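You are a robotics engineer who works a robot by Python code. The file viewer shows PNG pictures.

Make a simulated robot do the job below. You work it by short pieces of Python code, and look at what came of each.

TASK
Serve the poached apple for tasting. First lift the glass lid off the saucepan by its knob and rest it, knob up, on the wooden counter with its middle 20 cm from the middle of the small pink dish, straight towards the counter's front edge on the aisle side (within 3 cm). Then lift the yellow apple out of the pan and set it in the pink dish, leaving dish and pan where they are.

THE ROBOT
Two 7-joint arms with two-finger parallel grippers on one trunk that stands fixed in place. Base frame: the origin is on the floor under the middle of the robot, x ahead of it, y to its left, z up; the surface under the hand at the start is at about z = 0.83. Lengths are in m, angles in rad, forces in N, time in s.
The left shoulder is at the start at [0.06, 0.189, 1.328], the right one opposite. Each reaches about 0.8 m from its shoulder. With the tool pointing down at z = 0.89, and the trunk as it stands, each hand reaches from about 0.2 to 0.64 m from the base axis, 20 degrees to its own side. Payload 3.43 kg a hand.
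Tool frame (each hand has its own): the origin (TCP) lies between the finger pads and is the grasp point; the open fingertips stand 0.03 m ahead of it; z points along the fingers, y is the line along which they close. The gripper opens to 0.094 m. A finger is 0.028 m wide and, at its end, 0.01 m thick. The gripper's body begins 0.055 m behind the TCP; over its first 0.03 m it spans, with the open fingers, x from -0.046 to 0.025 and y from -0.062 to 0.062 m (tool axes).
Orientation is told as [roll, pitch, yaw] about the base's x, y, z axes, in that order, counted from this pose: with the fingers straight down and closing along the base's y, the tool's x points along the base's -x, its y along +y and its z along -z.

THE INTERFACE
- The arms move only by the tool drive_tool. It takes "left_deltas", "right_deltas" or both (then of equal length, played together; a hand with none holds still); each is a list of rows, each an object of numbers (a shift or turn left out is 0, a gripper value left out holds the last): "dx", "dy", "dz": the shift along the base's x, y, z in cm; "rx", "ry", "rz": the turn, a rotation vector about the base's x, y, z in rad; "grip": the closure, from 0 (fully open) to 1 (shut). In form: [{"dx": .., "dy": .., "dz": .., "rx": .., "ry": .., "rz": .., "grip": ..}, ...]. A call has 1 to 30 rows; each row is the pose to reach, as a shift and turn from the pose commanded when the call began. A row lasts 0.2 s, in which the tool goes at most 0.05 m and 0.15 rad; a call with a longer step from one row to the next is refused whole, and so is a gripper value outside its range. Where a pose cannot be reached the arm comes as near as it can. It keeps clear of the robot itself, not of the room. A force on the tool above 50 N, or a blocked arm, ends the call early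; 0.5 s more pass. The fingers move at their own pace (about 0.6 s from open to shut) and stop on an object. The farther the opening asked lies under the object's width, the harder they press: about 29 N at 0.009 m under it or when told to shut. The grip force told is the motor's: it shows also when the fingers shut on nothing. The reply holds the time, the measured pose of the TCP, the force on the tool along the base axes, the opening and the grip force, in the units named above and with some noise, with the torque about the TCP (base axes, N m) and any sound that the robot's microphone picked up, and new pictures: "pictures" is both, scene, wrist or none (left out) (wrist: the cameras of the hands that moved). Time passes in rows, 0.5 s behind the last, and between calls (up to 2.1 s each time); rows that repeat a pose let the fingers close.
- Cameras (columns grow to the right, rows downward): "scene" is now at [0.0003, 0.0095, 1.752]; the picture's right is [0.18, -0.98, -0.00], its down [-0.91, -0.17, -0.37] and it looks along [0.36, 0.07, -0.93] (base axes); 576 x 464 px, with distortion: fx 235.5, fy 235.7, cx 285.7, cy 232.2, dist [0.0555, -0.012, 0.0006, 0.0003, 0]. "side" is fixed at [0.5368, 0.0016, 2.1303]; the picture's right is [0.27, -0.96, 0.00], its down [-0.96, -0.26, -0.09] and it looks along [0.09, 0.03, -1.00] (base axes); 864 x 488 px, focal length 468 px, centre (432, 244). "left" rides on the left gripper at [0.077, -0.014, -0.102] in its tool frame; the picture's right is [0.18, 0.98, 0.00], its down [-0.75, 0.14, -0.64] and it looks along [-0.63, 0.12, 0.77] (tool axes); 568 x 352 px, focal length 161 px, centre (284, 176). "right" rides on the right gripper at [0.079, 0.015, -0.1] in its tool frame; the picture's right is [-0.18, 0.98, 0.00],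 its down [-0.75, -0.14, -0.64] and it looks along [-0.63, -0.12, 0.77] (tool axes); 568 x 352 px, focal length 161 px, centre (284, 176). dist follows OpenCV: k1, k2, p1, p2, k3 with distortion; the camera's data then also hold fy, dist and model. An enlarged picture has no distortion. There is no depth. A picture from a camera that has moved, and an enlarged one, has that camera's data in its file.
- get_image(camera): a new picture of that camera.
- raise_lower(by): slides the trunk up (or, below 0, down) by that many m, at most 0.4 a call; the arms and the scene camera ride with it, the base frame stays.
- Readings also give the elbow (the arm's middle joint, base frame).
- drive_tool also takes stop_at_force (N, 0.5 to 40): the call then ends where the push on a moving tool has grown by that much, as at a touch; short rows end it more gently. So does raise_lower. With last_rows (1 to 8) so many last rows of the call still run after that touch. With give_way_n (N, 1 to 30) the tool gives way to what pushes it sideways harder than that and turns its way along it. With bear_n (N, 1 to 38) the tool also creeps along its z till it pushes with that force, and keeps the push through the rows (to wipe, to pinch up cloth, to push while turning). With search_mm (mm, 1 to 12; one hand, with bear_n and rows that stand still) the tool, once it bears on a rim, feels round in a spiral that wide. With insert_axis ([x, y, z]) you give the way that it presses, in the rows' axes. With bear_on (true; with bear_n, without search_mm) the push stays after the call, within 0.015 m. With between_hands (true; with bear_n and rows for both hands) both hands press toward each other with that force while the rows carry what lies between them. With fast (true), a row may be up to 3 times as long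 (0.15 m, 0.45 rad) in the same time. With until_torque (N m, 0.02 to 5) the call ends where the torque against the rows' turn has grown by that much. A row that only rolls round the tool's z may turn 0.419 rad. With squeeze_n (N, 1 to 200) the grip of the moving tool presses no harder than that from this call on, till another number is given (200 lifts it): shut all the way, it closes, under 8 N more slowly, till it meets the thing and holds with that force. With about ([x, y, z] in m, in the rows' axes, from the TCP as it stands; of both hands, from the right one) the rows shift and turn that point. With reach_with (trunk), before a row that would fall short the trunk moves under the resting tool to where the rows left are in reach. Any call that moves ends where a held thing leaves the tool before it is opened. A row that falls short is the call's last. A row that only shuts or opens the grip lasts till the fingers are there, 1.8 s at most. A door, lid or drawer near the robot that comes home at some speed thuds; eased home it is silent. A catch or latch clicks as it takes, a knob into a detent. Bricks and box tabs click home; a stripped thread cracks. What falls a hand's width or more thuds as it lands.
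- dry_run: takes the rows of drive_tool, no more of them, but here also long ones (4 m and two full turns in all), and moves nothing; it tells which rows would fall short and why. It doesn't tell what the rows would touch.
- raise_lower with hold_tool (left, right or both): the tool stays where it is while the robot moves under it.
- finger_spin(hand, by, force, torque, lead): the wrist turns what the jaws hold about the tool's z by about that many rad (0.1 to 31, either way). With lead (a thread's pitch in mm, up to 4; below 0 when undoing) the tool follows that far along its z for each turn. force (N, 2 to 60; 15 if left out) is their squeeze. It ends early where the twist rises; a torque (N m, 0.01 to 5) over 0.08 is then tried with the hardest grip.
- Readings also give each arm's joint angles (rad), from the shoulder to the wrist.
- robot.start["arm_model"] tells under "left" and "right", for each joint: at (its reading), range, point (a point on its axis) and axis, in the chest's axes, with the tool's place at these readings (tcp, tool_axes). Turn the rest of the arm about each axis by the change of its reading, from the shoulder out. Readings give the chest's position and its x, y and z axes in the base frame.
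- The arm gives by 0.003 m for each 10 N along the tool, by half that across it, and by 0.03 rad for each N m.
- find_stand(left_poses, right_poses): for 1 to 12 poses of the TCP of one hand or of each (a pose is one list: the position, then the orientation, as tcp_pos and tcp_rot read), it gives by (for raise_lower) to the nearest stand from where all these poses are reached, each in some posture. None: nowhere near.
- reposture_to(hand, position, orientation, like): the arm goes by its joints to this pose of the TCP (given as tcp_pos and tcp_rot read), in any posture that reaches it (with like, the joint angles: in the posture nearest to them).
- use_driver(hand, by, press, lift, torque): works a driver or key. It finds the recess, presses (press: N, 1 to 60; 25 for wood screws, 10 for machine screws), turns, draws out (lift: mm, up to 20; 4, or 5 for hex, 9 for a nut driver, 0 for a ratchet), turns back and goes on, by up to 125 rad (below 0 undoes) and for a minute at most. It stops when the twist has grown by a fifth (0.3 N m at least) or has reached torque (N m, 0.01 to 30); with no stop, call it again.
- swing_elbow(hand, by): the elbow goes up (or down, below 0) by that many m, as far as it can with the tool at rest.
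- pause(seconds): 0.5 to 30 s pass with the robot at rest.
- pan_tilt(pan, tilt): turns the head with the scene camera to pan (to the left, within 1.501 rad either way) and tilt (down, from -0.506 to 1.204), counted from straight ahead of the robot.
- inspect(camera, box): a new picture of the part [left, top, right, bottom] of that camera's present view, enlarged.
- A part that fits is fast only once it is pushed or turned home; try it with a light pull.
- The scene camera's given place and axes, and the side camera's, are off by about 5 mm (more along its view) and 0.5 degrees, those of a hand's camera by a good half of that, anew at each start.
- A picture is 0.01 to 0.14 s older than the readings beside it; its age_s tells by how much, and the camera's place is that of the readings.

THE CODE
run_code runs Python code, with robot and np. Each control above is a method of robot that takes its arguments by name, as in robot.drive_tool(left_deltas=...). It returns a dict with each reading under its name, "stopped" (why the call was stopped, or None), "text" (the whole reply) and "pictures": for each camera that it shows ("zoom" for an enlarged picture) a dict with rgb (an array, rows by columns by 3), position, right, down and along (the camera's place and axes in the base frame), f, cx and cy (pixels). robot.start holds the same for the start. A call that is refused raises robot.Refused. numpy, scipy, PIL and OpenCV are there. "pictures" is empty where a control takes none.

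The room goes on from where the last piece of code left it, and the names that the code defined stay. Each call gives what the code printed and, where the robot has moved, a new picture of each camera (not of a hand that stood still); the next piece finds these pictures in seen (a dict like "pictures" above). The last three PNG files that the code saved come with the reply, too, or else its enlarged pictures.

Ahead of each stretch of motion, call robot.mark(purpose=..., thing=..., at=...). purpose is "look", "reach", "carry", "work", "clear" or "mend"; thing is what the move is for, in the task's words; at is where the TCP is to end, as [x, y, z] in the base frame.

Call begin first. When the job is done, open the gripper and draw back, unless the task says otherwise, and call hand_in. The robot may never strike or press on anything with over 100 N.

Request:
begin()

```text
The code runs in /workdir/runs/start0.
time_s: 0.0
left_tcp_pos: [0.4028, 0.09, 1.1058]
left_tcp_rot: [-0.001, 0.003, -0.001]
left_wrist_force: [0.0, 0.7, -0.1]
left_torque: [0.0, -0.03, 0.02]
left_opening: 0.0941
left_grasp_force: 0.0
left_joint angles: [-0.278, 0.443, 0.445, 1.834, 0.0, 0.419, 0.278]
left_elbow: [0.2655, 0.1281, 1.545]
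right_tcp_pos: [0.461, -0.3126, 1.109]
right_tcp_rot: [0.001, 0.0, 0.0]
right_wrist_force: [0.5, -0.2, 0.5]
right_torque: [0.01, 0.01, 0.01]
right_opening: 0.0938
right_grasp_force: 0.2
right_joint angles: [0.298, 0.641, 0.274, 1.658, 0.0, 0.569, -0.297]
right_elbow: [0.2908, -0.2621, 1.5258]
trunk travel left (down, up): [-0.9, 0.09]
chest position: [0.0022, -0.0006, 1.3279]
chest axes: [[1.0, -0.0004, -0.0019], [0.0004, 1.0, 0.0007], [0.0019, -0.0007, 1.0]]
head pan, tilt: [0.187, 1.189]
at 0 s; pictures: scene, right, left, side
```

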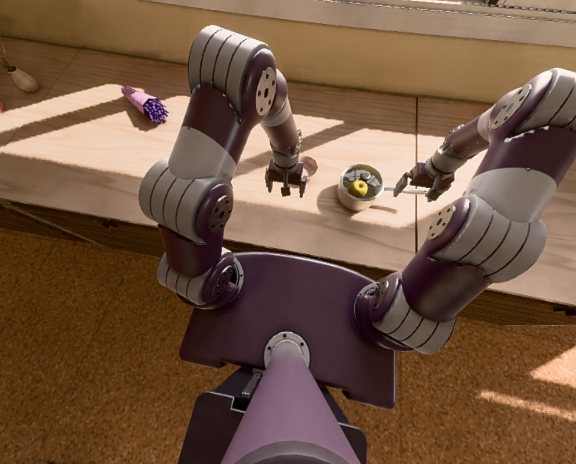

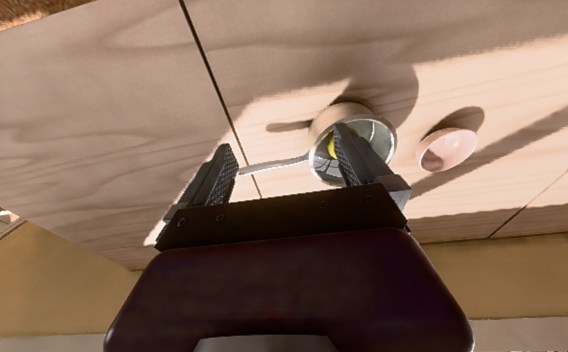

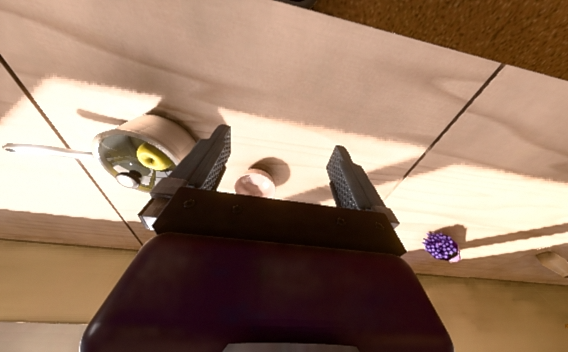

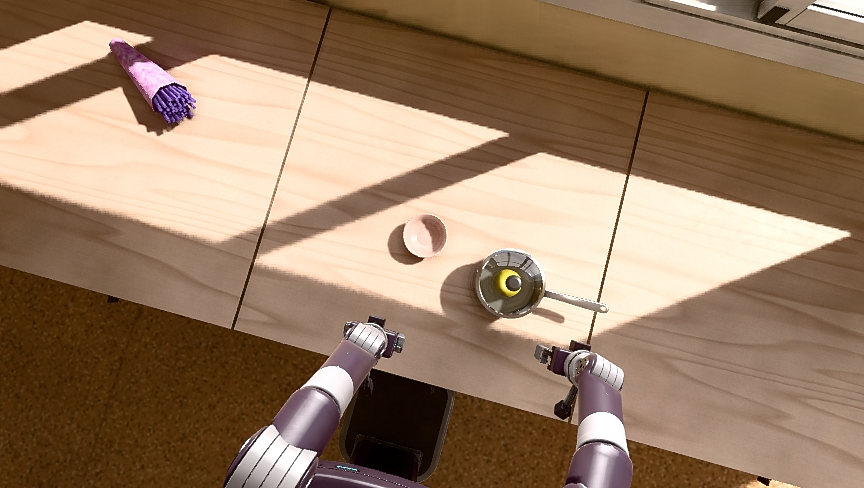

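```python
from PIL import Image
import json
print(robot.start.keys())
for k,v in robot.start['pictures'].items():
    print(k,{a:(b if a!='rgb' else b.shape) for a,b in v.items()})
def save(p,name):
    Image.fromarray(np.asarray(p['rgb']).astype(np.uint8)).save(name)
def meta(p): return {a:(b if a!='rgb' else b.shape) for a,b in p.items()}
z1=robot.inspect(camera='side',box=[460,230,620,335])['pictures']['zoom']; print(meta(z1)); save(z1,'z1.png')
z2=robot.inspect(camera='side',box=[385,200,475,275])['pictures']['zoom']; print(meta(z2)); save(z2,'z2.png')
z3=robot.inspect(camera='scene',box=[290,145,410,225])['pictures']['zoom']; print(meta(z3)); save(z3,'z3.png')
```

```text
dict_keys(['stopped', 'text', 'time_s', 'left_tcp_pos', 'left_tcp_rot', 'left_wrist_force', 'left_torque', 'left_opening', 'left_grasp_force', 'left_joint angles', 'left_elbow', 'right_tcp_pos', 'right_tcp_rot', 'right_wrist_force', 'right_torque', 'right_opening', 'right_grasp_force', 'right_joint angles', 'right_elbow', 'trunk travel left (down, up)', 'chest position', 'chest axes', 'head pan, tilt', 'pictures', 'arm_model'])
scene {'position': array([3.000e-04, 9.500e-03, 1.752e+00]), 'right': array([ 0.185 , -0.9827, -0.001 ]), 'down': array([-0.9125, -0.1714, -0.3714]), 'along': array([ 0.3648,  0.0696, -0.9285]), 'f': 235.5, 'cx': 285.7, 'cy': 232.2, 'fy': 235.7, 'dist': array([ 0.0555, -0.012 ,  0.0006,  0.0003,  0.    ]), 'model': 'radial', 'age_s': 0.047, 'rgb': (464, 576, 3)}
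right {'position': array([ 0.3816, -0.2982,  1.2084]), 'right': array([ 1.849e-01,  9.827e-01, -4.000e-04]), 'down': array([ 0.755 , -0.1417,  0.6402]), 'along': array([ 0.6292, -0.1187, -0.7682]), 'f': 161.3, 'cx': 284.0, 'cy': 176.0, 'age_s': 0.03, 'rgb': (352, 568, 3)}
left {'position': array([0.3264, 0.076 , 1.2079]), 'right': array([-1.835e-01,  9.831e-01, -1.000e-04]), 'down': array([0.7546, 0.1409, 0.6408]), 'along': array([ 0.63  ,  0.1175, -0.7677]), 'f': 161.3, 'cx': 284.0, 'cy': 176.0, 'age_s': 0.047, 'rgb': (352, 568, 3)}
side {'position': array([5.3680e-01, 1.6000e-03, 2.1303e+00]), 'right': array([ 0.2659, -0.964 ,  0.    ]), 'down': array([-0.9597, -0.2647, -0.0947]), 'along': array([ 0.0913,  0.0252, -0.9955]), 'f': 467.7, 'cx': 432.0, 'cy': 244.0, 'age_s': 0.067, 'rgb': (488, 864, 3)}
{'position': array([5.3680e-01, 1.6000e-03, 2.1303e+00]), 'right': array([ 0.2659, -0.964 ,  0.    ]), 'down': array([-0.9597, -0.2647, -0.0947]), 'along': array([ 0.0913,  0.0252, -0.9955]), 'f': 2173.6, 'cx': -69.9, 'cy': 65.1, 'age_s': 0.067, 'rgb': (488, 864, 3)}
{'position': array([5.3680e-01, 1.6000e-03, 2.1303e+00]), 'right': array([ 0.2659, -0.964 ,  0.    ]), 'down': array([-0.9597, -0.2647, -0.0947]), 'along': array([ 0.0913,  0.0252, -0.9955]), 'f': 3043.1, 'cx': 445.0, 'cy': 286.3, 'age_s': 0.067, 'rgb': (488, 864, 3)}
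{'position': array([3.000e-04, 9.500e-03, 1.752e+00]), 'right': array([ 0.185 , -0.9827, -0.001 ]), 'down': array([-0.9125, -0.1714, -0.3714]), 'along': array([ 0.3648,  0.0696, -0.9285]), 'f': 1147.6, 'cx': -21.0, 'cy': 458.6, 'age_s': 0.047, 'rgb': (461, 576, 3)}
at 0 s; pictures: z1.png, z2.png, z3.png
```

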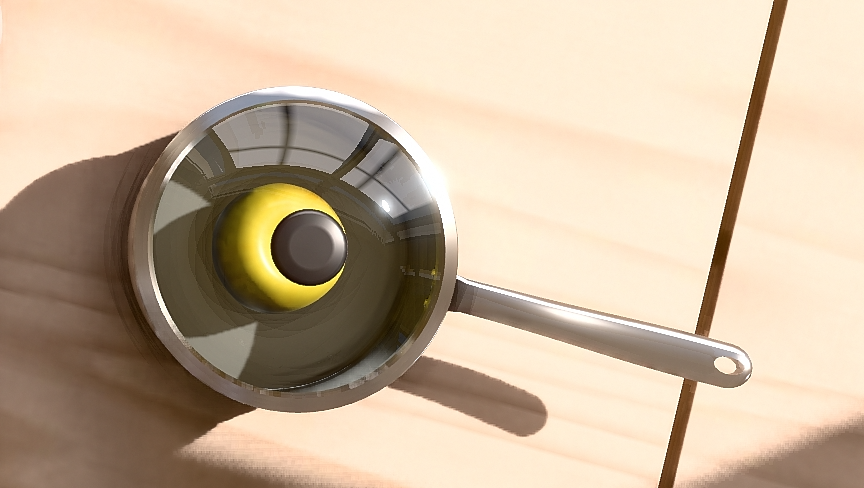

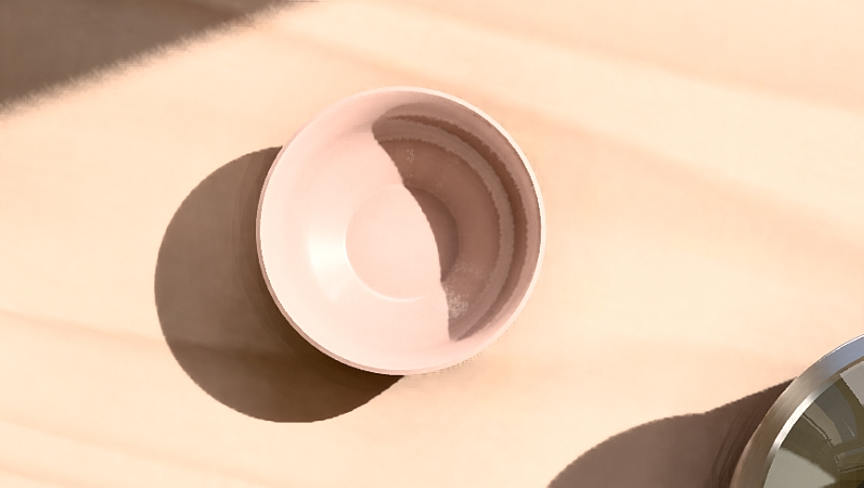

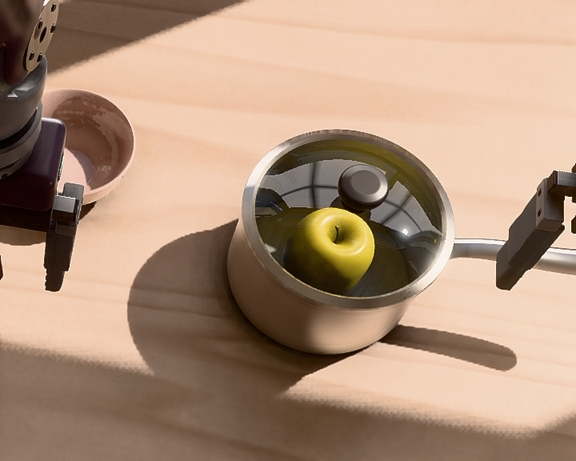

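```python
z4=robot.inspect(camera='left',box=[80,100,200,205])['pictures']['zoom']; print(meta(z4)); save(z4,'z4.png')
z5=robot.inspect(camera='right',box=[295,90,490,200])['pictures']['zoom']; print(meta(z5)); save(z5,'z5.png')
z6=robot.inspect(camera='scene',box=[332,160,392,215])['pictures']['zoom']; print(meta(z6)); save(z6,'z6.png')
```

```text
{'position': array([0.3264, 0.076 , 1.2079]), 'right': array([-1.835e-01,  9.831e-01, -1.000e-04]), 'down': array([0.7546, 0.1409, 0.6408]), 'along': array([ 0.63  ,  0.1175, -0.7677]), 'f': 540.9, 'cx': 766.7, 'cy': 254.8, 'age_s': 0.047, 'rgb': (352, 568, 3)}
{'position': array([ 0.3816, -0.2982,  1.2084]), 'right': array([ 1.849e-01,  9.827e-01, -4.000e-04]), 'down': array([ 0.755 , -0.1417,  0.6402]), 'along': array([ 0.6292, -0.1187, -0.7682]), 'f': 470.0, 'cx': -32.0, 'cy': 266.3, 'age_s': 0.03, 'rgb': (352, 568, 3)}
{'position': array([3.000e-04, 9.500e-03, 1.752e+00]), 'right': array([ 0.185 , -0.9827, -0.001 ]), 'down': array([-0.9125, -0.1714, -0.3714]), 'along': array([ 0.3648,  0.0696, -0.9285]), 'f': 1985.0, 'cx': -348.9, 'cy': 604.2, 'age_s': 0.047, 'rgb': (461, 576, 3)}
at 0 s; pictures: z4.png, z5.png, z6.png
```

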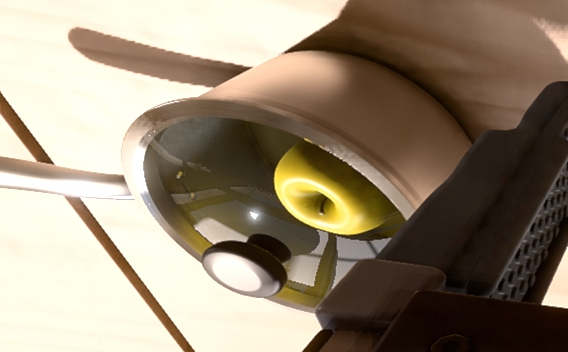

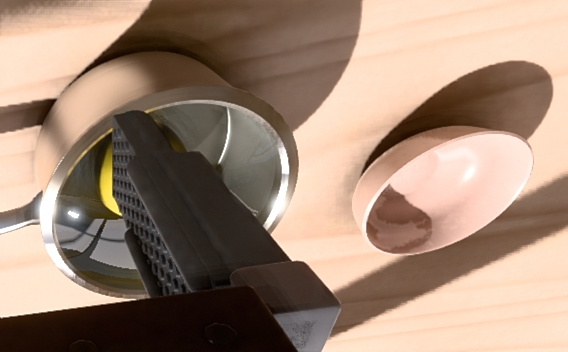

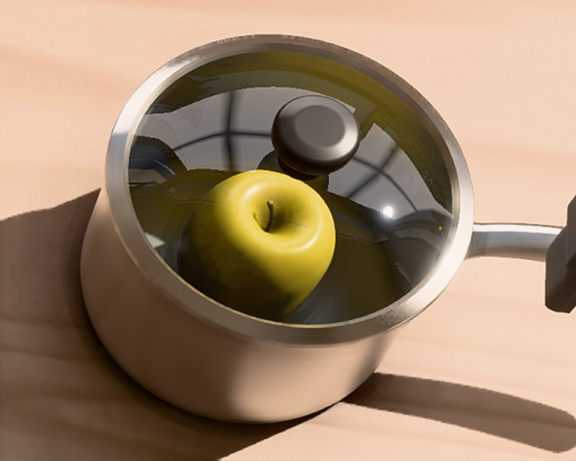

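```python
from scipy.optimize import least_squares
import cv2
def ray(p,u,v):
    if 'dist' in p and p.get('dist') is not None:
        K=np.array([[p['f'],0,p['cx']],[0,p.get('fy',p['f']),p['cy']],[0,0,1]])
        x,y=cv2.undistortPoints(np.array([[[u,v]]],float),K,np.array(p['dist'],float))[0,0]
    else:
        x=(u-p['cx'])/p['f']; y=(v-p['cy'])/p['f']
    d=p['along']+x*p['right']+y*p['down']
    return np.array(p['position']),d/np.linalg.norm(d)
def onz(p,u,v,z):
    o,d=ray(p,u,v); return o+d*(z-o[2])/d[2]
def proj(p,X):
    X=np.atleast_2d(X)-p['position']
    z=X@p['along']; return np.stack([p['cx']+p['f']*(X@p['right'])/z,p['cy']+p['f']*(X@p['down'])/z],-1)
def tri(obs):
    A=np.zeros((3,3));b=np.zeros(3)
    for p,u,v in obs:
        o,d=ray(p,u,v);M=np.eye(3)-np.outer(d,d);A+=M;b+=M@o
    X=np.linalg.solve(A,b)
    return X,[round(float(np.linalg.norm(np.cross(X-ray(p,u,v)[0],ray(p,u,v)[1]))),4) for p,u,v in obs]
print('knob top',tri([(z1,311,247),(z6,317,125),(z4,238,273)]))
print('knob top',tri([(z1,311,247),(z6,317,125)]),tri([(z6,317,125),(z4,238,273)]),tri([(z1,311,247),(z4,238,273)]))
print('stem base',tri([(z6,269,231),(z4,322,207)]),'stem tip',tri([(z6,271,202),(z4,320,214)]))
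def circfit(obs,x0):
    def res(x):
        r=[]
        for p,pts in obs:
            for u,v in pts:
                q=onz(p,u,v,x[2]); r.append(np.hypot(q[0]-x[0],q[1]-x[1])-x[3])
        return r
    s=least_squares(res,x0); return s.x,np.round(s.fun,4)
rim1=[(295,86),(458,250),(295,412),(131,250),(180,132),(410,135),(410,364),(180,365)]
rim6=[(270,34),(105,172),(474,210),(300,343),(160,72),(400,74),(150,280),(420,313)]
rim4=[(122,160),(185,97),(140,116),(150,212),(260,107),(330,137),(400,196)]
rim5=[(299,165),(200,87),(41,225),(120,297),(270,108),(60,172)]
print('rim',circfit([(z1,rim1),(z6,rim6),(z4,rim4),(z5,rim5)],[0.55,-0.18,0.93,0.09]))
print('rim',circfit([(z1,rim1),(z6,rim6)],[0.55,-0.18,0.93,0.09]))
print('rim',circfit([(z4,rim4),(z5,rim5)],[0.55,-0.18,0.93,0.09]))
d2=[(402,87),(546,230),(402,375),(257,232),(300,130),(504,129),(503,333),(300,333)]
d3=[(72,89),(136,141),(92,203),(118,107),(125,177)]
d5=[(533,152),(490,127),(365,225),(400,254),(420,152),(480,222)]
print('dish',circfit([(z2,d2),(z3,d3),(z5,d5)],[0.65,0.05,0.87,0.06]))
print('dish',circfit([(z2,d2),(z3,d3)],[0.65,0.05,0.87,0.06]))
S=robot.start['pictures']
for u,v in [(0,266),(233,329),(570,420),(800,483)]: print('edge',onz(S['side'],u,v,0.83))
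for u,v in [(330,8),(234,328),(648,89),(591,340)]: print('seam',onz(S['side'],u,v,0.83))
for u,v in [(0,199),(140,224),(380,268),(570,305)]: print('edge scene',onz(S['scene'],u,v,0.83))
Image.fromarray(S['side']['rgb']).resize((1728,976),Image.LANCZOS).save('s.png')
```

```text
knob top (array([ 0.60189998, -0.19404063,  0.96684286]), [0.0037, 0.0031, 0.0051])
knob top (array([ 0.60312294, -0.19216514,  0.9703326 ]), [0.002, 0.002]) (array([ 0.60104524, -0.19572291,  0.96711557]), [0.0038, 0.0038]) (array([ 0.60100538, -0.19417355,  0.96456012]), [0.0041, 0.0041])
stem base (array([ 0.59934866, -0.19514475,  0.88953646]), [0.0023, 0.0023]) stem tip (array([ 0.60636414, -0.1938421 ,  0.8962458 ]), [0.0025, 0.0025])
rim (array([ 0.60007249, -0.19245584,  0.92065314,  0.09049674]), array([ 0.0035, -0.0016, -0.0042,  0.002 ,  0.0035,  0.0015, -0.005 ,
       -0.0009,  0.0028, -0.0038,  0.003 , -0.0047, -0.0027,  0.0059,
       -0.0041,  0.    ,  0.0022,  0.0043,  0.003 , -0.0028,  0.0024,
        0.0005, -0.0042,  0.0002,  0.0061, -0.0001, -0.0105,  0.0037,
        0.    ]))
rim (array([ 0.60277482, -0.19248627,  0.922342  ,  0.09002158]), array([ 0.0012, -0.0023, -0.0012,  0.0034,  0.0027, -0.0007, -0.0035,
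        0.002 , -0.0007, -0.0028,  0.0027, -0.0006, -0.0046,  0.0027,
       -0.0006,  0.0025]))
rim (array([ 0.59076326, -0.19295949,  0.92307506,  0.08646288]), array([ 0.0001,  0.    , -0.001 , -0.002 , -0.0008, -0.0008, -0.0016,
        0.001 ,  0.0018,  0.0028, -0.    ,  0.0009, -0.0006]))
dish (array([0.66894293, 0.05576669, 0.86412899, 0.06242045]), array([ 0.0005, -0.003 , -0.004 , -0.0008,  0.0001, -0.0009, -0.0043,
       -0.0027,  0.0084,  0.0063,  0.0012,  0.0096,  0.0011,  0.0045,
        0.0063, -0.009 , -0.0074,  0.002 , -0.0078]))
dish (array([0.66989658, 0.05443936, 0.87129529, 0.06224681]), array([-0.001 , -0.0047, -0.0027,  0.0005,  0.    , -0.0031, -0.0045,
       -0.0009,  0.0017,  0.0032,  0.0058,  0.0036,  0.0021]))
edge [0.27744776 1.17603984 0.83      ]
edge [0.28481499 0.49883678 0.83      ]
edge [ 0.29545337 -0.45092002  0.83      ]
edge [ 0.30025599 -1.08031092  0.83      ]
seam [1.24692812 0.5078875  0.83      ]
seam [0.28812992 0.49701604 0.83      ]
seam [ 1.25451603 -0.44655119  0.83      ]
seam [ 0.51720841 -0.45558923  0.83      ]
edge scene [0.28854405 1.29803767 0.83      ]
edge scene [0.28620249 0.68708842 0.83      ]
edge scene [ 0.2821384  -0.31418883  0.83      ]
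edge scene [ 0.27563479 -0.97146119  0.83      ]
at 0 s; pictures: s.png
```

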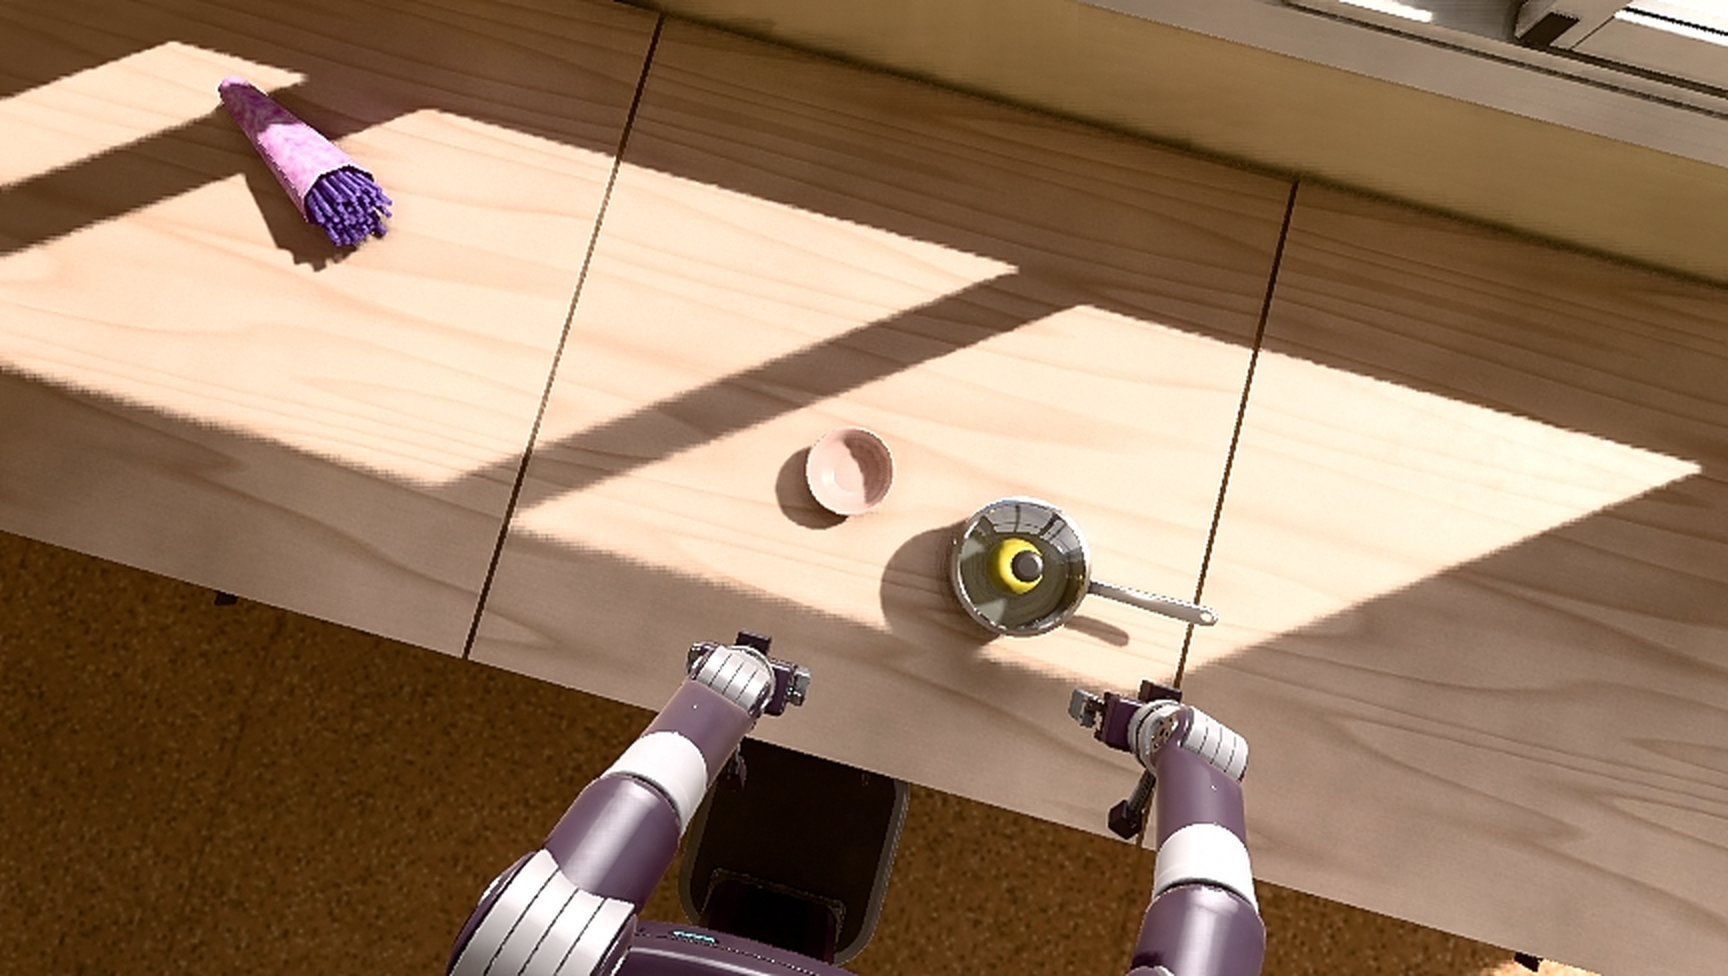

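```python
knob=[0.598,-0.193,0.977,0,0,0]; knob_up=[0.598,-0.193,1.05,0,0,0]; lidp=[0.465,0.055,0.885,0,0,0]
ap=[0.598,-0.193,0.89,0,0,0]; ap_up=[0.598,-0.193,1.0,0,0,0]; dish=[0.665,0.055,0.89,0,0,0]; dish_up=[0.665,0.055,0.97,0,0,0]
for name,kw in [('right all',dict(right_poses=[knob,knob_up,lidp,ap,ap_up,dish,dish_up])),('left all',dict(left_poses=[knob,knob_up,lidp,ap,ap_up,dish,dish_up])),('L lid R apple',dict(left_poses=[knob,knob_up,lidp],right_poses=[ap,ap_up,dish,dish_up])),('R lid',dict(right_poses=[knob,knob_up,lidp])),('L apple',dict(left_poses=[ap,ap_up,dish,dish_up]))]:
    try: print(name,robot.find_stand(**kw)['text'])
    except Exception as e: print(name,e)
print(robot.start['arm_model'])
z7=robot.inspect(camera='left',box=[105,155,160,200])['pictures']['zoom']; print(meta(z7)); save(z7,'z7.png')
z8=robot.inspect(camera='left',box=[225,155,290,205])['pictures']['zoom']; print(meta(z8)); save(z8,'z8.png')
z9=robot.inspect(camera='right',box=[405,110,490,185])['pictures']['zoom']; print(meta(z9)); save(z9,'z9.png')
```

```text
right all by: None
left all by: None
L lid R apple by: None
R lid by: None
L apple by: None
{'left': {'at': [-0.27733, 0.44331, 0.44488, 1.83347, -0.00052, 0.41923, 0.27733], 'range': [[-2.25147, 2.25147], [-0.31416, 2.70526], [-0.45379, 1.65806], [0.03491, 2.56563], [-2.86234, 2.86234], [-2.00713, 0.95993], [-3.00197, 3.00197]], 'point': [[0.0577, 0.1897, -0.0996], [0.0575, 0.1897, 0.0004], [0.1228, 0.1712, 0.1439], [0.2621, 0.1315, 0.2175], [0.3267, 0.1132, 0.1527], [0.3991, 0.0925, -0.0151], [0.3993, 0.0925, -0.0851]], 'axis': [[-0.0019, 0.0007, 1.0], [0.2738, 0.9618, -0.0001], [0.2738, 0.9618, -0.0001], [0.2738, 0.9618, -0.0001], [-0.3938, 0.1122, 0.9123], [0.2742, 0.9617, 0.0001], [-0.0026, 0.0007, 1.0]], 'slides': [False, False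, False, False, False, False, False], 'tcp': [0.3996, 0.0924, -0.2201], 'tool_axes': [[-1.0, 0.0004, -0.0026], [0.0004, 1.0, -0.0007], [0.0026, -0.0007, -1.0]]}, 'right': {'at': [0.2981, 0.64036, 0.27402, 1.65719, -0.00017, 0.56933, -0.29758], 'range': [[-2.25147, 2.25147], [-0.31416, 2.70526], [-0.45379, 1.65806], [0.03491, 2.56563], [-2.86234, 2.86234], [-2.00713, 0.95993], [-3.00197, 3.00197]], 'point': [[0.0577, -0.188, -0.0994], [0.0575, -0.1879, 0.0006], [0.148, -0.2157, 0.1281], [0.2883, -0.2588, 0.1979], [0.3609, -0.2811, 0.1439], [0.4561, -0.3104, -0.0108], [0.4563, -0.3105, -0.0808]], 'axis': [[0.0019, -0.0007, -1.0], [0.2937, 0.9559, -0.0001], [0.2937, 0.9559, -0.0001], [0.2937, 0.9559, -0.0001], [0.5175, -0.1591, -0.8407], [0.2936, 0.9559, -0.0002], [0.0026, -0.001, -1.0]], 'slides': [False, False, False, False, False, False, False], 'tcp': [0.4566, -0.3106, -0.2158], 'tool_axes': [[-1.0, 0.0005, -0.0026], [0.0005, 1.0, -0.001], [0.0026, -0.001, -1.0]]}}
{'position': array([0.3264, 0.076 , 1.2079]), 'right': array([-1.835e-01,  9.831e-01, -1.000e-04]), 'down': array([0.7546, 0.1409, 0.6408]), 'along': array([ 0.63  ,  0.1175, -0.7677]), 'f': 1262.1, 'cx': 1469.1, 'cy': 164.3, 'age_s': 0.047, 'rgb': (352, 568, 3)}
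{'position': array([0.3264, 0.076 , 1.2079]), 'right': array([-1.835e-01,  9.831e-01, -1.000e-04]), 'down': array([0.7546, 0.1409, 0.6408]), 'along': array([ 0.63  ,  0.1175, -0.7677]), 'f': 1135.9, 'cx': 470.6, 'cy': 147.8, 'age_s': 0.047, 'rgb': (352, 568, 3)}
{'position': array([ 0.3816, -0.2982,  1.2084]), 'right': array([ 1.849e-01,  9.827e-01, -4.000e-04]), 'down': array([ 0.755 , -0.1417,  0.6402]), 'along': array([ 0.6292, -0.1187, -0.7682]), 'f': 757.2, 'cx': -483.4, 'cy': 309.8, 'age_s': 0.03, 'rgb': (352, 568, 3)}
at 0 s; pictures: scene, side, z7.png, z8.png, z9.png
```

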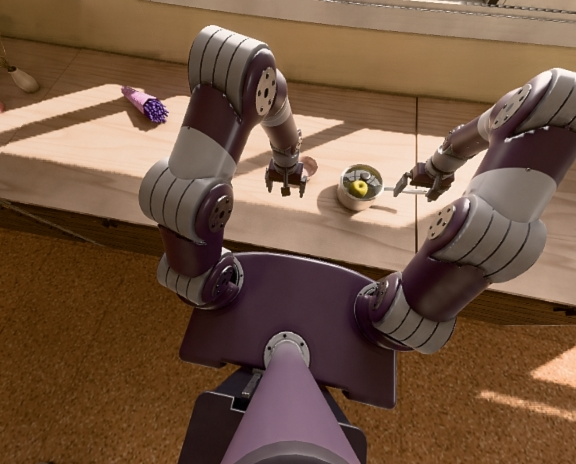

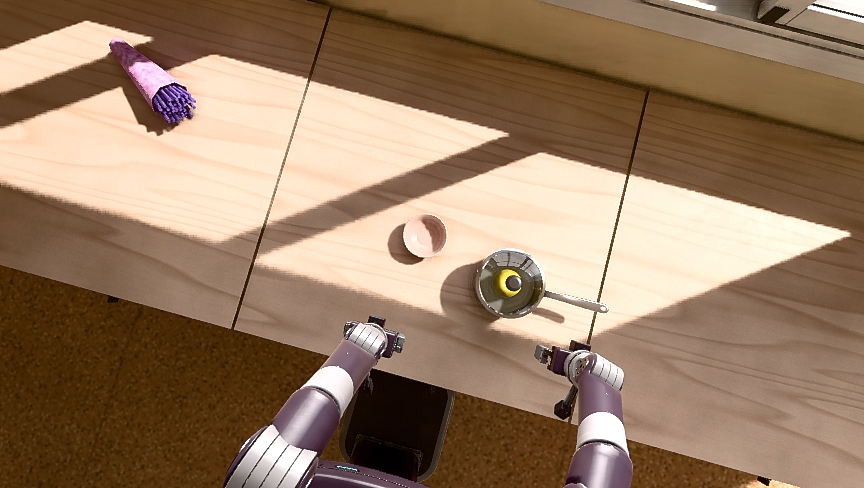

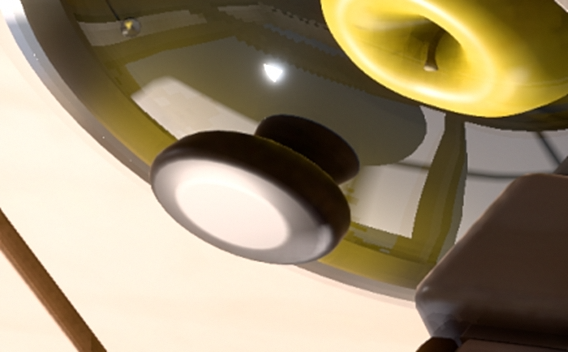

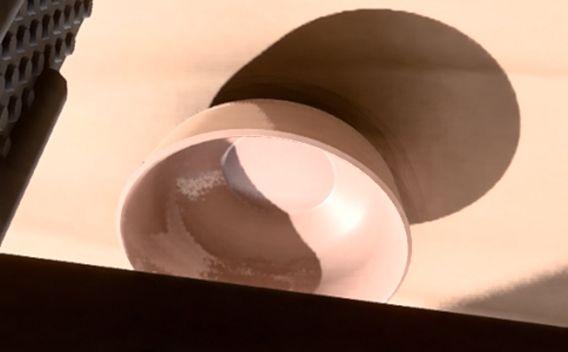

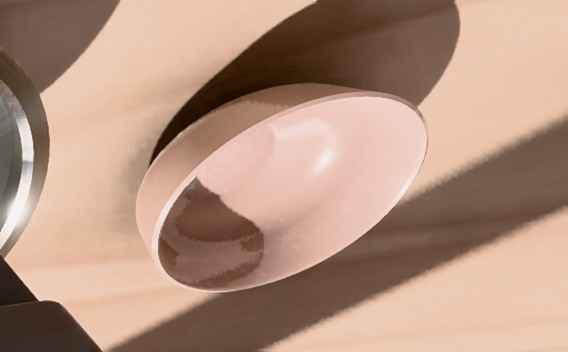

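```python
def P(x,y,z,th,yaw): return [x,y,z,0,-th,yaw]
for thk in [0.1,0.15,0.2,0.25]:
    print('lid',thk,robot.find_stand(right_poses=[P(0.598,-0.193,0.975,thk,0),P(0.598,-0.193,1.04,thk,0),P(0.465,0.055,0.885,thk,0.4)])['text'])
for tha in [0.3,0.35,0.4,0.45,0.5,0.55]:
    print('apple',tha,robot.find_stand(right_poses=[P(0.598,-0.193,0.885,tha,0),P(0.598,-0.193,0.99,tha,0),P(0.66,0.055,0.885,tha,0.38),P(0.65,0.05,0.95,tha,0.38)])['text'],
      'left dish',robot.find_stand(left_poses=[P(0.66,0.055,0.885,tha,-0.22)])['text'],'left pan',robot.find_stand(left_poses=[P(0.598,-0.193,0.885,tha,-0.61)])['text'])
d8=[(118,225),(230,130),(411,240),(160,155),(330,147),(385,190),(398,285)]
d9=[(428,135),(370,92),(153,255),(205,291),(260,123),(190,180),(330,253),(400,200)]
print(circfit([(z8,d8),(z9,d9)],[0.65,0.05,0.87,0.06]))
print(circfit([(z8,d8),(z9,d9),(z2,d2),(z3,d3)],[0.65,0.05,0.87,0.06]))
print('dish floor',tri([(z8,278,171),(z2,402,242)]), onz(z8,278,171,0.835),onz(z2,402,242,0.835))
for z in [0.96,0.965,0.97]: print(z,onz(z7,232,205,z),onz(z1,311,247,z),onz(z6,317,125,z))
```

```text
lid 0.1 by: None
lid 0.15 by: None
lid 0.2 by: None
lid 0.25 by: None
apple 0.3 by: None left dish by: -0.2 left pan by: None
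apple 0.35 by: None left dish by: -0.2 left pan by: None
apple 0.4 by: None left dish by: -0.2 left pan by: None
apple 0.45 by: -0.2 left dish by: -0.2 left pan by: None
apple 0.5 by: -0.2 left dish by: -0.2 left pan by: -0.3
apple 0.55 by: -0.2 left dish by: -0.2 left pan by: -0.2
(array([0.66176588, 0.053154  , 0.87182203, 0.05809195]), array([ 0.0022, -0.0038,  0.0014, -0.0031, -0.0039, -0.0031,  0.0035,
        0.0022,  0.0041,  0.0009, -0.0015,  0.0037,  0.0004, -0.0037,
        0.0006]))
(array([0.66844586, 0.05406422, 0.86893569, 0.06088536]), array([ 0.0006, -0.0022, -0.0014, -0.0021, -0.003 , -0.004 , -0.001 ,
        0.004 ,  0.0065, -0.0048, -0.0085,  0.0042, -0.0017, -0.0073,
        0.    ,  0.0022, -0.0031, -0.003 ,  0.002 ,  0.0027, -0.0003,
       -0.0043, -0.0006,  0.0065,  0.0051,  0.0043,  0.0074,  0.002 ]))
dish floor (array([0.66968865, 0.05506341, 0.82551218]), [0.0026, 0.0026]) [0.66072037 0.05311297 0.835     ] [0.66906812 0.05720382 0.835     ]
0.96 [ 0.6032612  -0.20331166  0.96      ] [ 0.6039589  -0.19186943  0.96      ] [ 0.6110679  -0.19689096  0.96      ]
0.965 [ 0.59767707 -0.19767811  0.965     ] [ 0.60367197 -0.19104285  0.965     ] [ 0.60721204 -0.19558798  0.965     ]
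0.97 [ 0.59209294 -0.19204455  0.97      ] [ 0.60338504 -0.19021627  0.97      ] [ 0.60335618 -0.19428501  0.97      ]
at 0 s; pictures: scene, side
```

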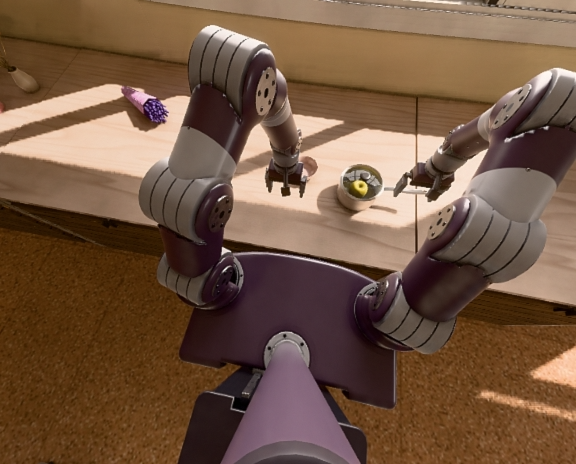

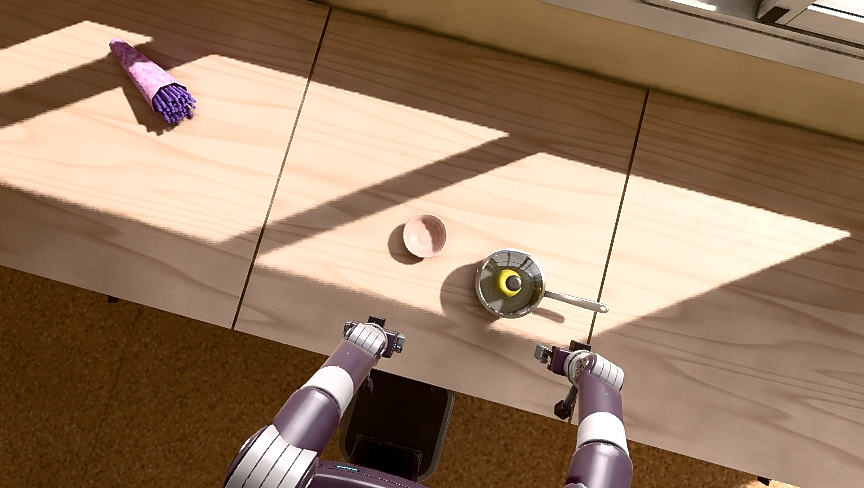

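```python
for thk in [0.0,0.1,0.2,0.3,0.4]:
    print(thk,[robot.find_stand(right_poses=[p])['text'] for p in [P(0.598,-0.193,0.975,thk,0),P(0.598,-0.193,1.04,thk,0),P(0.465,0.055,0.885,thk,0.5),P(0.465,0.055,0.885,thk,0.0)]])
from scipy.spatial.transform import Rotation as Rot
AM=robot.start['arm_model']
R0=np.diag([-1.,1,-1])
def Rof(rpy): return Rot.from_euler('xyz',rpy).as_matrix()@R0
def fk(hand,q):
    m=AM[hand]; R=np.eye(3); t=np.zeros(3); pts=[]
    for i in range(7):
        a=np.array(m['axis'][i]);p=np.array(m['point'][i])
        pts.append(R@p+t)
        Ri=Rot.from_rotvec(a/np.linalg.norm(a)*(q[i]-m['at'][i])).as_matrix()
        t=R@(p-Ri@p)+t; R=R@Ri
    return R@np.array(m['tcp'])+t, R@np.array(m['tool_axes']).T, pts
def ik(hand,pose,cz,q0=None,margin=0.03):
    m=AM[hand]; rg=np.array(m['range']); q0=np.array(m['at']) if q0 is None else q0
    tp=np.array(pose[:3])-np.array([0.0022,-0.0006,cz]); tR=Rof(pose[3:])
    def res(q):
        p,R,_=fk(hand,q); return np.r_[p-tp,0.3*Rot.from_matrix(R@tR.T).as_rotvec(),0.0005*(q-q0)]
    s=least_squares(res,np.clip(q0,rg[:,0]+margin+1e-3,rg[:,1]-margin-1e-3),bounds=(rg[:,0]+margin,rg[:,1]-margin))
    return s.x,np.linalg.norm(s.fun[:3]),np.linalg.norm(s.fun[3:6])/0.3
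for cz in [1.328,1.228,1.178,1.128]:
  for thk in [0.1,0.2,0.3]:
    print(cz,thk,[tuple(np.round(ik('right',p,cz)[1:],3)) for p in [P(0.598,-0.193,0.975,thk,0),P(0.598,-0.193,1.04,thk,0),P(0.465,0.055,0.885,thk,0.5)]])
for cz in [1.228,1.178,1.128,1.08]:
  for th in [0.35,0.4,0.45,0.5]:
    print(cz,th,[tuple(np.round(ik('right',p,cz)[1:],3)) for p in [P(0.598,-0.193,0.885,th,0),P(0.598,-0.193,0.99,th,0),P(0.662,0.054,0.885,th,0.38),P(0.655,0.05,0.94,th,0.38)]])
```

```text
0.0 ['by: -0.1', 'by: 0.0', 'by: None', 'by: None']
0.1 ['by: -0.1', 'by: -0.1', 'by: None', 'by: None']
0.2 ['by: -0.1', 'by: -0.1', 'by: None', 'by: None']
0.3 ['by: -0.1', 'by: -0.1', 'by: None', 'by: None']
0.4 ['by: -0.1', 'by: 0.0', 'by: -0.5', 'by: None']
1.328 0.1 [(np.float64(0.0), np.float64(0.0)), (np.float64(0.0), np.float64(0.0)), (np.float64(0.0), np.float64(0.0))]
1.328 0.2 [(np.float64(0.0), np.float64(0.0)), (np.float64(0.0), np.float64(0.0)), (np.float64(0.0), np.float64(0.0))]
1.328 0.3 [(np.float64(0.0), np.float64(0.0)), (np.float64(0.0), np.float64(0.0)), (np.float64(0.0), np.float64(0.0))]
1.228 0.1 [(np.float64(0.0), np.float64(0.0)), (np.float64(0.0), np.float64(0.0)), (np.float64(0.0), np.float64(0.0))]
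1.228 0.2 [(np.float64(0.0), np.float64(0.0)), (np.float64(0.0), np.float64(0.0)), (np.float64(0.0), np.float64(0.0))]
1.228 0.3 [(np.float64(0.0), np.float64(0.0)), (np.float64(0.0), np.float64(0.0)), (np.float64(0.0), np.float64(0.0))]
1.178 0.1 [(np.float64(0.0), np.float64(0.0)), (np.float64(0.0), np.float64(0.0)), (np.float64(0.0), np.float64(0.0))]
1.178 0.2 [(np.float64(0.0), np.float64(0.0)), (np.float64(0.0), np.float64(0.0)), (np.float64(0.0), np.float64(0.0))]
1.178 0.3 [(np.float64(0.0), np.float64(0.0)), (np.float64(0.0), np.float64(0.0)), (np.float64(0.0), np.float64(0.0))]
1.128 0.1 [(np.float64(0.0), np.float64(0.0)), (np.float64(0.01), np.float64(0.045)), (np.float64(0.0), np.float64(0.0))]
1.128 0.2 [(np.float64(0.0), np.float64(0.0)), (np.float64(0.0), np.float64(0.0)), (np.float64(0.0), np.float64(0.0))]
1.128 0.3 [(np.float64(0.0), np.float64(0.0)), (np.float64(0.0), np.float64(0.0)), (np.float64(0.0), np.float64(0.0))]
1.228 0.35 [(np.float64(0.0), np.float64(0.0)), (np.float64(0.0), np.float64(0.0)), (np.float64(0.003), np.float64(0.006)), (np.float64(0.0), np.float64(0.0))]
1.228 0.4 [(np.float64(0.0), np.float64(0.0)), (np.float64(0.0), np.float64(0.0)), (np.float64(0.0), np.float64(0.0)), (np.float64(0.0), np.float64(0.0))]
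1.228 0.45 [(np.float64(0.0), np.float64(0.0)), (np.float64(0.0), np.float64(0.0)), (np.float64(0.0), np.float64(0.0)), (np.float64(0.0), np.float64(0.0))]
1.228 0.5 [(np.float64(0.0), np.float64(0.0)), (np.float64(0.0), np.float64(0.0)), (np.float64(0.0), np.float64(0.0)), (np.float64(0.0), np.float64(0.0))]
1.178 0.35 [(np.float64(0.0), np.float64(0.0)), (np.float64(0.0), np.float64(0.0)), (np.float64(0.0), np.float64(0.0)), (np.float64(0.0), np.float64(0.0))]
1.178 0.4 [(np.float64(0.0), np.float64(0.0)), (np.float64(0.0), np.float64(0.0)), (np.float64(0.0), np.float64(0.0)), (np.float64(0.0), np.float64(0.0))]
1.178 0.45 [(np.float64(0.0), np.float64(0.0)), (np.float64(0.0), np.float64(0.0)), (np.float64(0.0), np.float64(0.0)), (np.float64(0.0), np.float64(0.0))]
1.178 0.5 [(np.float64(0.0), np.float64(0.0)), (np.float64(0.0), np.float64(0.0)), (np.float64(0.0), np.float64(0.0)), (np.float64(0.0), np.float64(0.0))]
1.128 0.35 [(np.float64(0.0), np.float64(0.0)), (np.float64(0.0), np.float64(0.0)), (np.float64(0.0), np.float64(0.0)), (np.float64(0.0), np.float64(0.0))]
1.128 0.4 [(np.float64(0.0), np.float64(0.0)), (np.float64(0.0), np.float64(0.0)), (np.float64(0.0), np.float64(0.0)), (np.float64(0.0), np.float64(0.0))]
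1.128 0.45 [(np.float64(0.0), np.float64(0.0)), (np.float64(0.0), np.float64(0.0)), (np.float64(0.0), np.float64(0.0)), (np.float64(0.0), np.float64(0.0))]
1.128 0.5 [(np.float64(0.0), np.float64(0.0)), (np.float64(0.0), np.float64(0.0)), (np.float64(0.0), np.float64(0.0)), (np.float64(0.0), np.float64(0.0))]
1.08 0.35 [(np.float64(0.0), np.float64(0.0)), (np.float64(0.0), np.float64(0.0)), (np.float64(0.0), np.float64(0.0)), (np.float64(0.0), np.float64(0.0))]
1.08 0.4 [(np.float64(0.0), np.float64(0.0)), (np.float64(0.0), np.float64(0.0)), (np.float64(0.0), np.float64(0.0)), (np.float64(0.0), np.float64(0.0))]
1.08 0.45 [(np.float64(0.0), np.float64(0.0)), (np.float64(0.0), np.float64(0.0)), (np.float64(0.0), np.float64(0.0)), (np.float64(0.0), np.float64(0.0))]
1.08 0.5 [(np.float64(0.0), np.float64(0.0)), (np.float64(0.0), np.float64(0.0)), (np.float64(0.0), np.float64(0.0)), (np.float64(0.0), np.float64(0.0))]
at 0 s; pictures: scene, side
```

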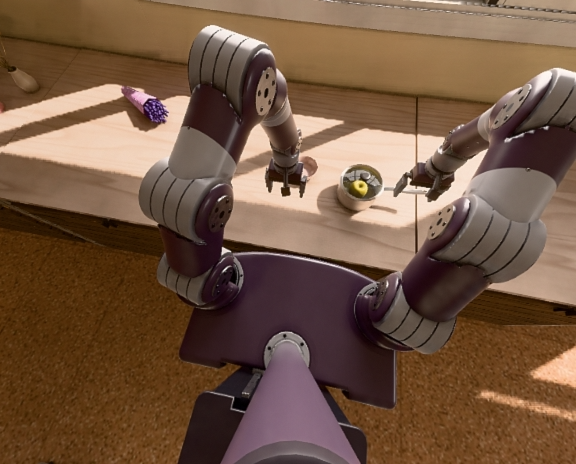

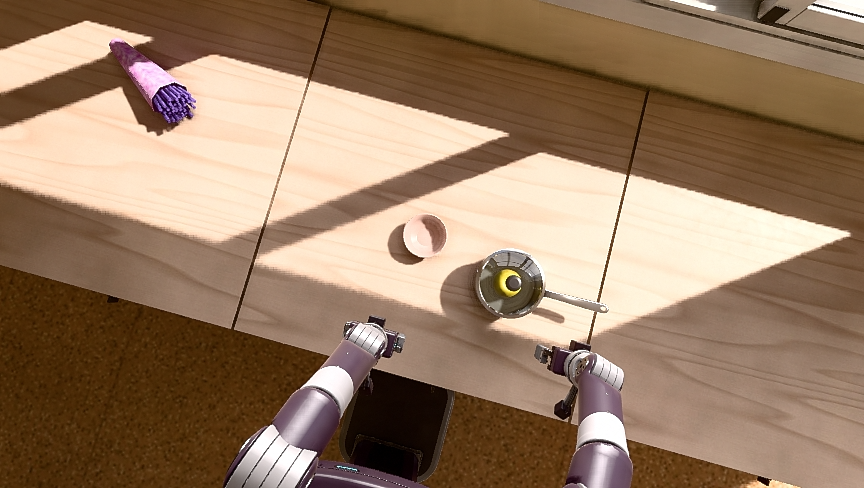

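```python
L=[[0.38,0.30,1.02,0,0,0]]
print(robot.find_stand(left_poses=L,right_poses=[P(0.465,0.055,0.885,0.2,0.5)])['text'])
for tha in [0.3,0.35,0.4,0.45]:
    print(tha,robot.find_stand(right_poses=[P(0.662,0.054,0.885,tha,0.38)])['text'],robot.find_stand(left_poses=L,right_poses=[P(0.662,0.054,0.885,tha,0.38)])['text'])
cmd={'left':np.r_[robot.start['left_tcp_pos'],0,0,0].astype(float),'right':np.r_[robot.start['right_tcp_pos'],0,0,0].astype(float)}
def row(base,pose,grip=None):
    d=(np.array(pose[:3])-base[:3])*100
    rv=(Rot.from_euler('xyz',pose[3:])*Rot.from_euler('xyz',base[3:]).inv()).as_rotvec()
    r=dict(dx=d[0],dy=d[1],dz=d[2],rx=rv[0],ry=rv[1],rz=rv[2]); r={k:float(v) for k,v in r.items()}
    if grip is not None: r['grip']=float(grip)
    return r
rp=[P(0.575,-0.193,1.16,0.2,0),P(0.598,-0.193,0.975,0.2,0),P(0.59,-0.19,1.04,0.2,0),P(0.465,0.055,1.0,0.2,0.5),P(0.465,0.055,0.885,0.2,0.5)]
print(robot.dry_run(left_deltas=[row(cmd['left'],[0.38,0.30,1.16,0,0,0])]*5,right_deltas=[row(cmd['right'],p) for p in rp])['text'])
```

```text
by: None
0.3 by: None by: None
0.35 by: None by: None
0.4 by: None by: None
0.45 by: -0.2 by: -0.2
every row is in reach
at 0 s; pictures: scene, side
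```

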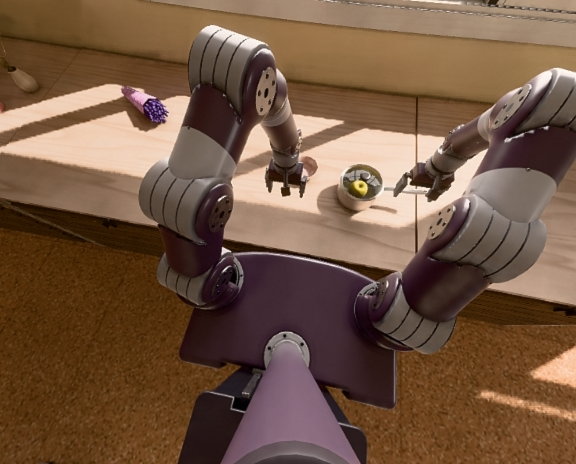

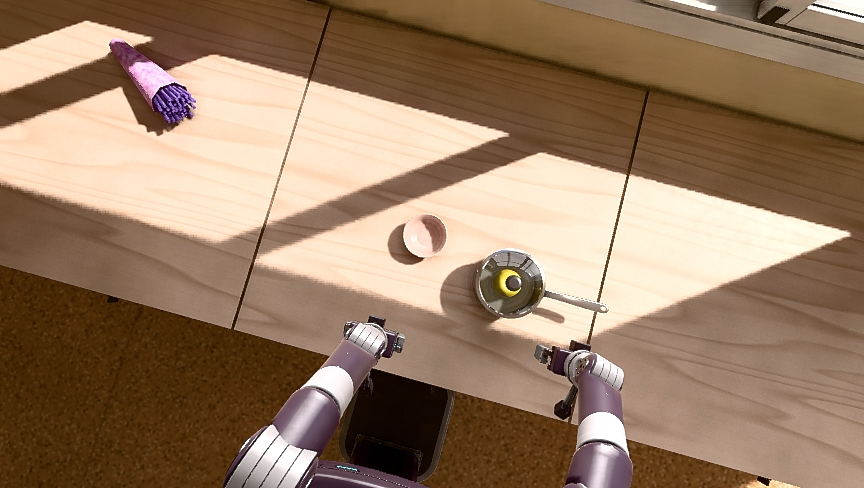

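```python
for drop in [0.13,0.16]:
  for tha in [0.35,0.4]:
    rp=[P(0.575,-0.193,1.025,0.2,0),P(0.598,-0.193,0.975,0.2,0),P(0.59,-0.19,1.03,0.2,0),P(0.465,0.055,0.98,0.2,0.5),P(0.465,0.055,0.885,0.2,0.5),P(0.465,0.05,0.97,0.2,0.5),
        P(0.57,-0.193,0.99,tha,0),P(0.598,-0.193,0.885,tha,0),P(0.598,-0.193,1.0,tha,0),P(0.655,0.05,0.96,tha,0.38),P(0.665,0.054,0.885,tha,0.38),P(0.62,0.035,1.0,tha,0.38)]
    rp=[[p[0],p[1],p[2]+drop]+p[3:] for p in rp]
    print(drop,tha,robot.dry_run(left_deltas=[row(cmd['left'],[0.38,0.30,1.14,0,0,0])]*len(rp),right_deltas=[row(cmd['right'],p) for p in rp])['text'])
# knob geometry from the left view
o=np.array([0.598,-0.195])
def draw(p,circs,name,scale=2):
    im=cv2.resize(np.ascontiguousarray(p['rgb']),None,fx=scale,fy=scale,interpolation=cv2.INTER_CUBIC)
    a=np.linspace(0,2*np.pi,90)
    for (x,y,z,r) in circs:
        pts=proj(p,np.c_[x+r*np.cos(a),y+r*np.sin(a),np.full(90,z)])*scale
        cv2.polylines(im,[np.round(pts).astype(np.int32)],True,(255,0,0),1)
    Image.fromarray(im).save(name)
c=onz(z7,232,205,0.967); print(c)
draw(z7,[(c[0],c[1],0.967,0.012),(c[0],c[1],0.961,0.0195),(c[0],c[1],0.94,0.011)],'k.png')
```

```text
0.13 0.35 every row is in reach
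0.13 0.4 every row is in reach
0.16 0.35 every row is in reach
0.16 0.4 every row is in reach
[ 0.59544342 -0.19542468  0.967     ]
at 0 s; pictures: scene, side, k.png
```

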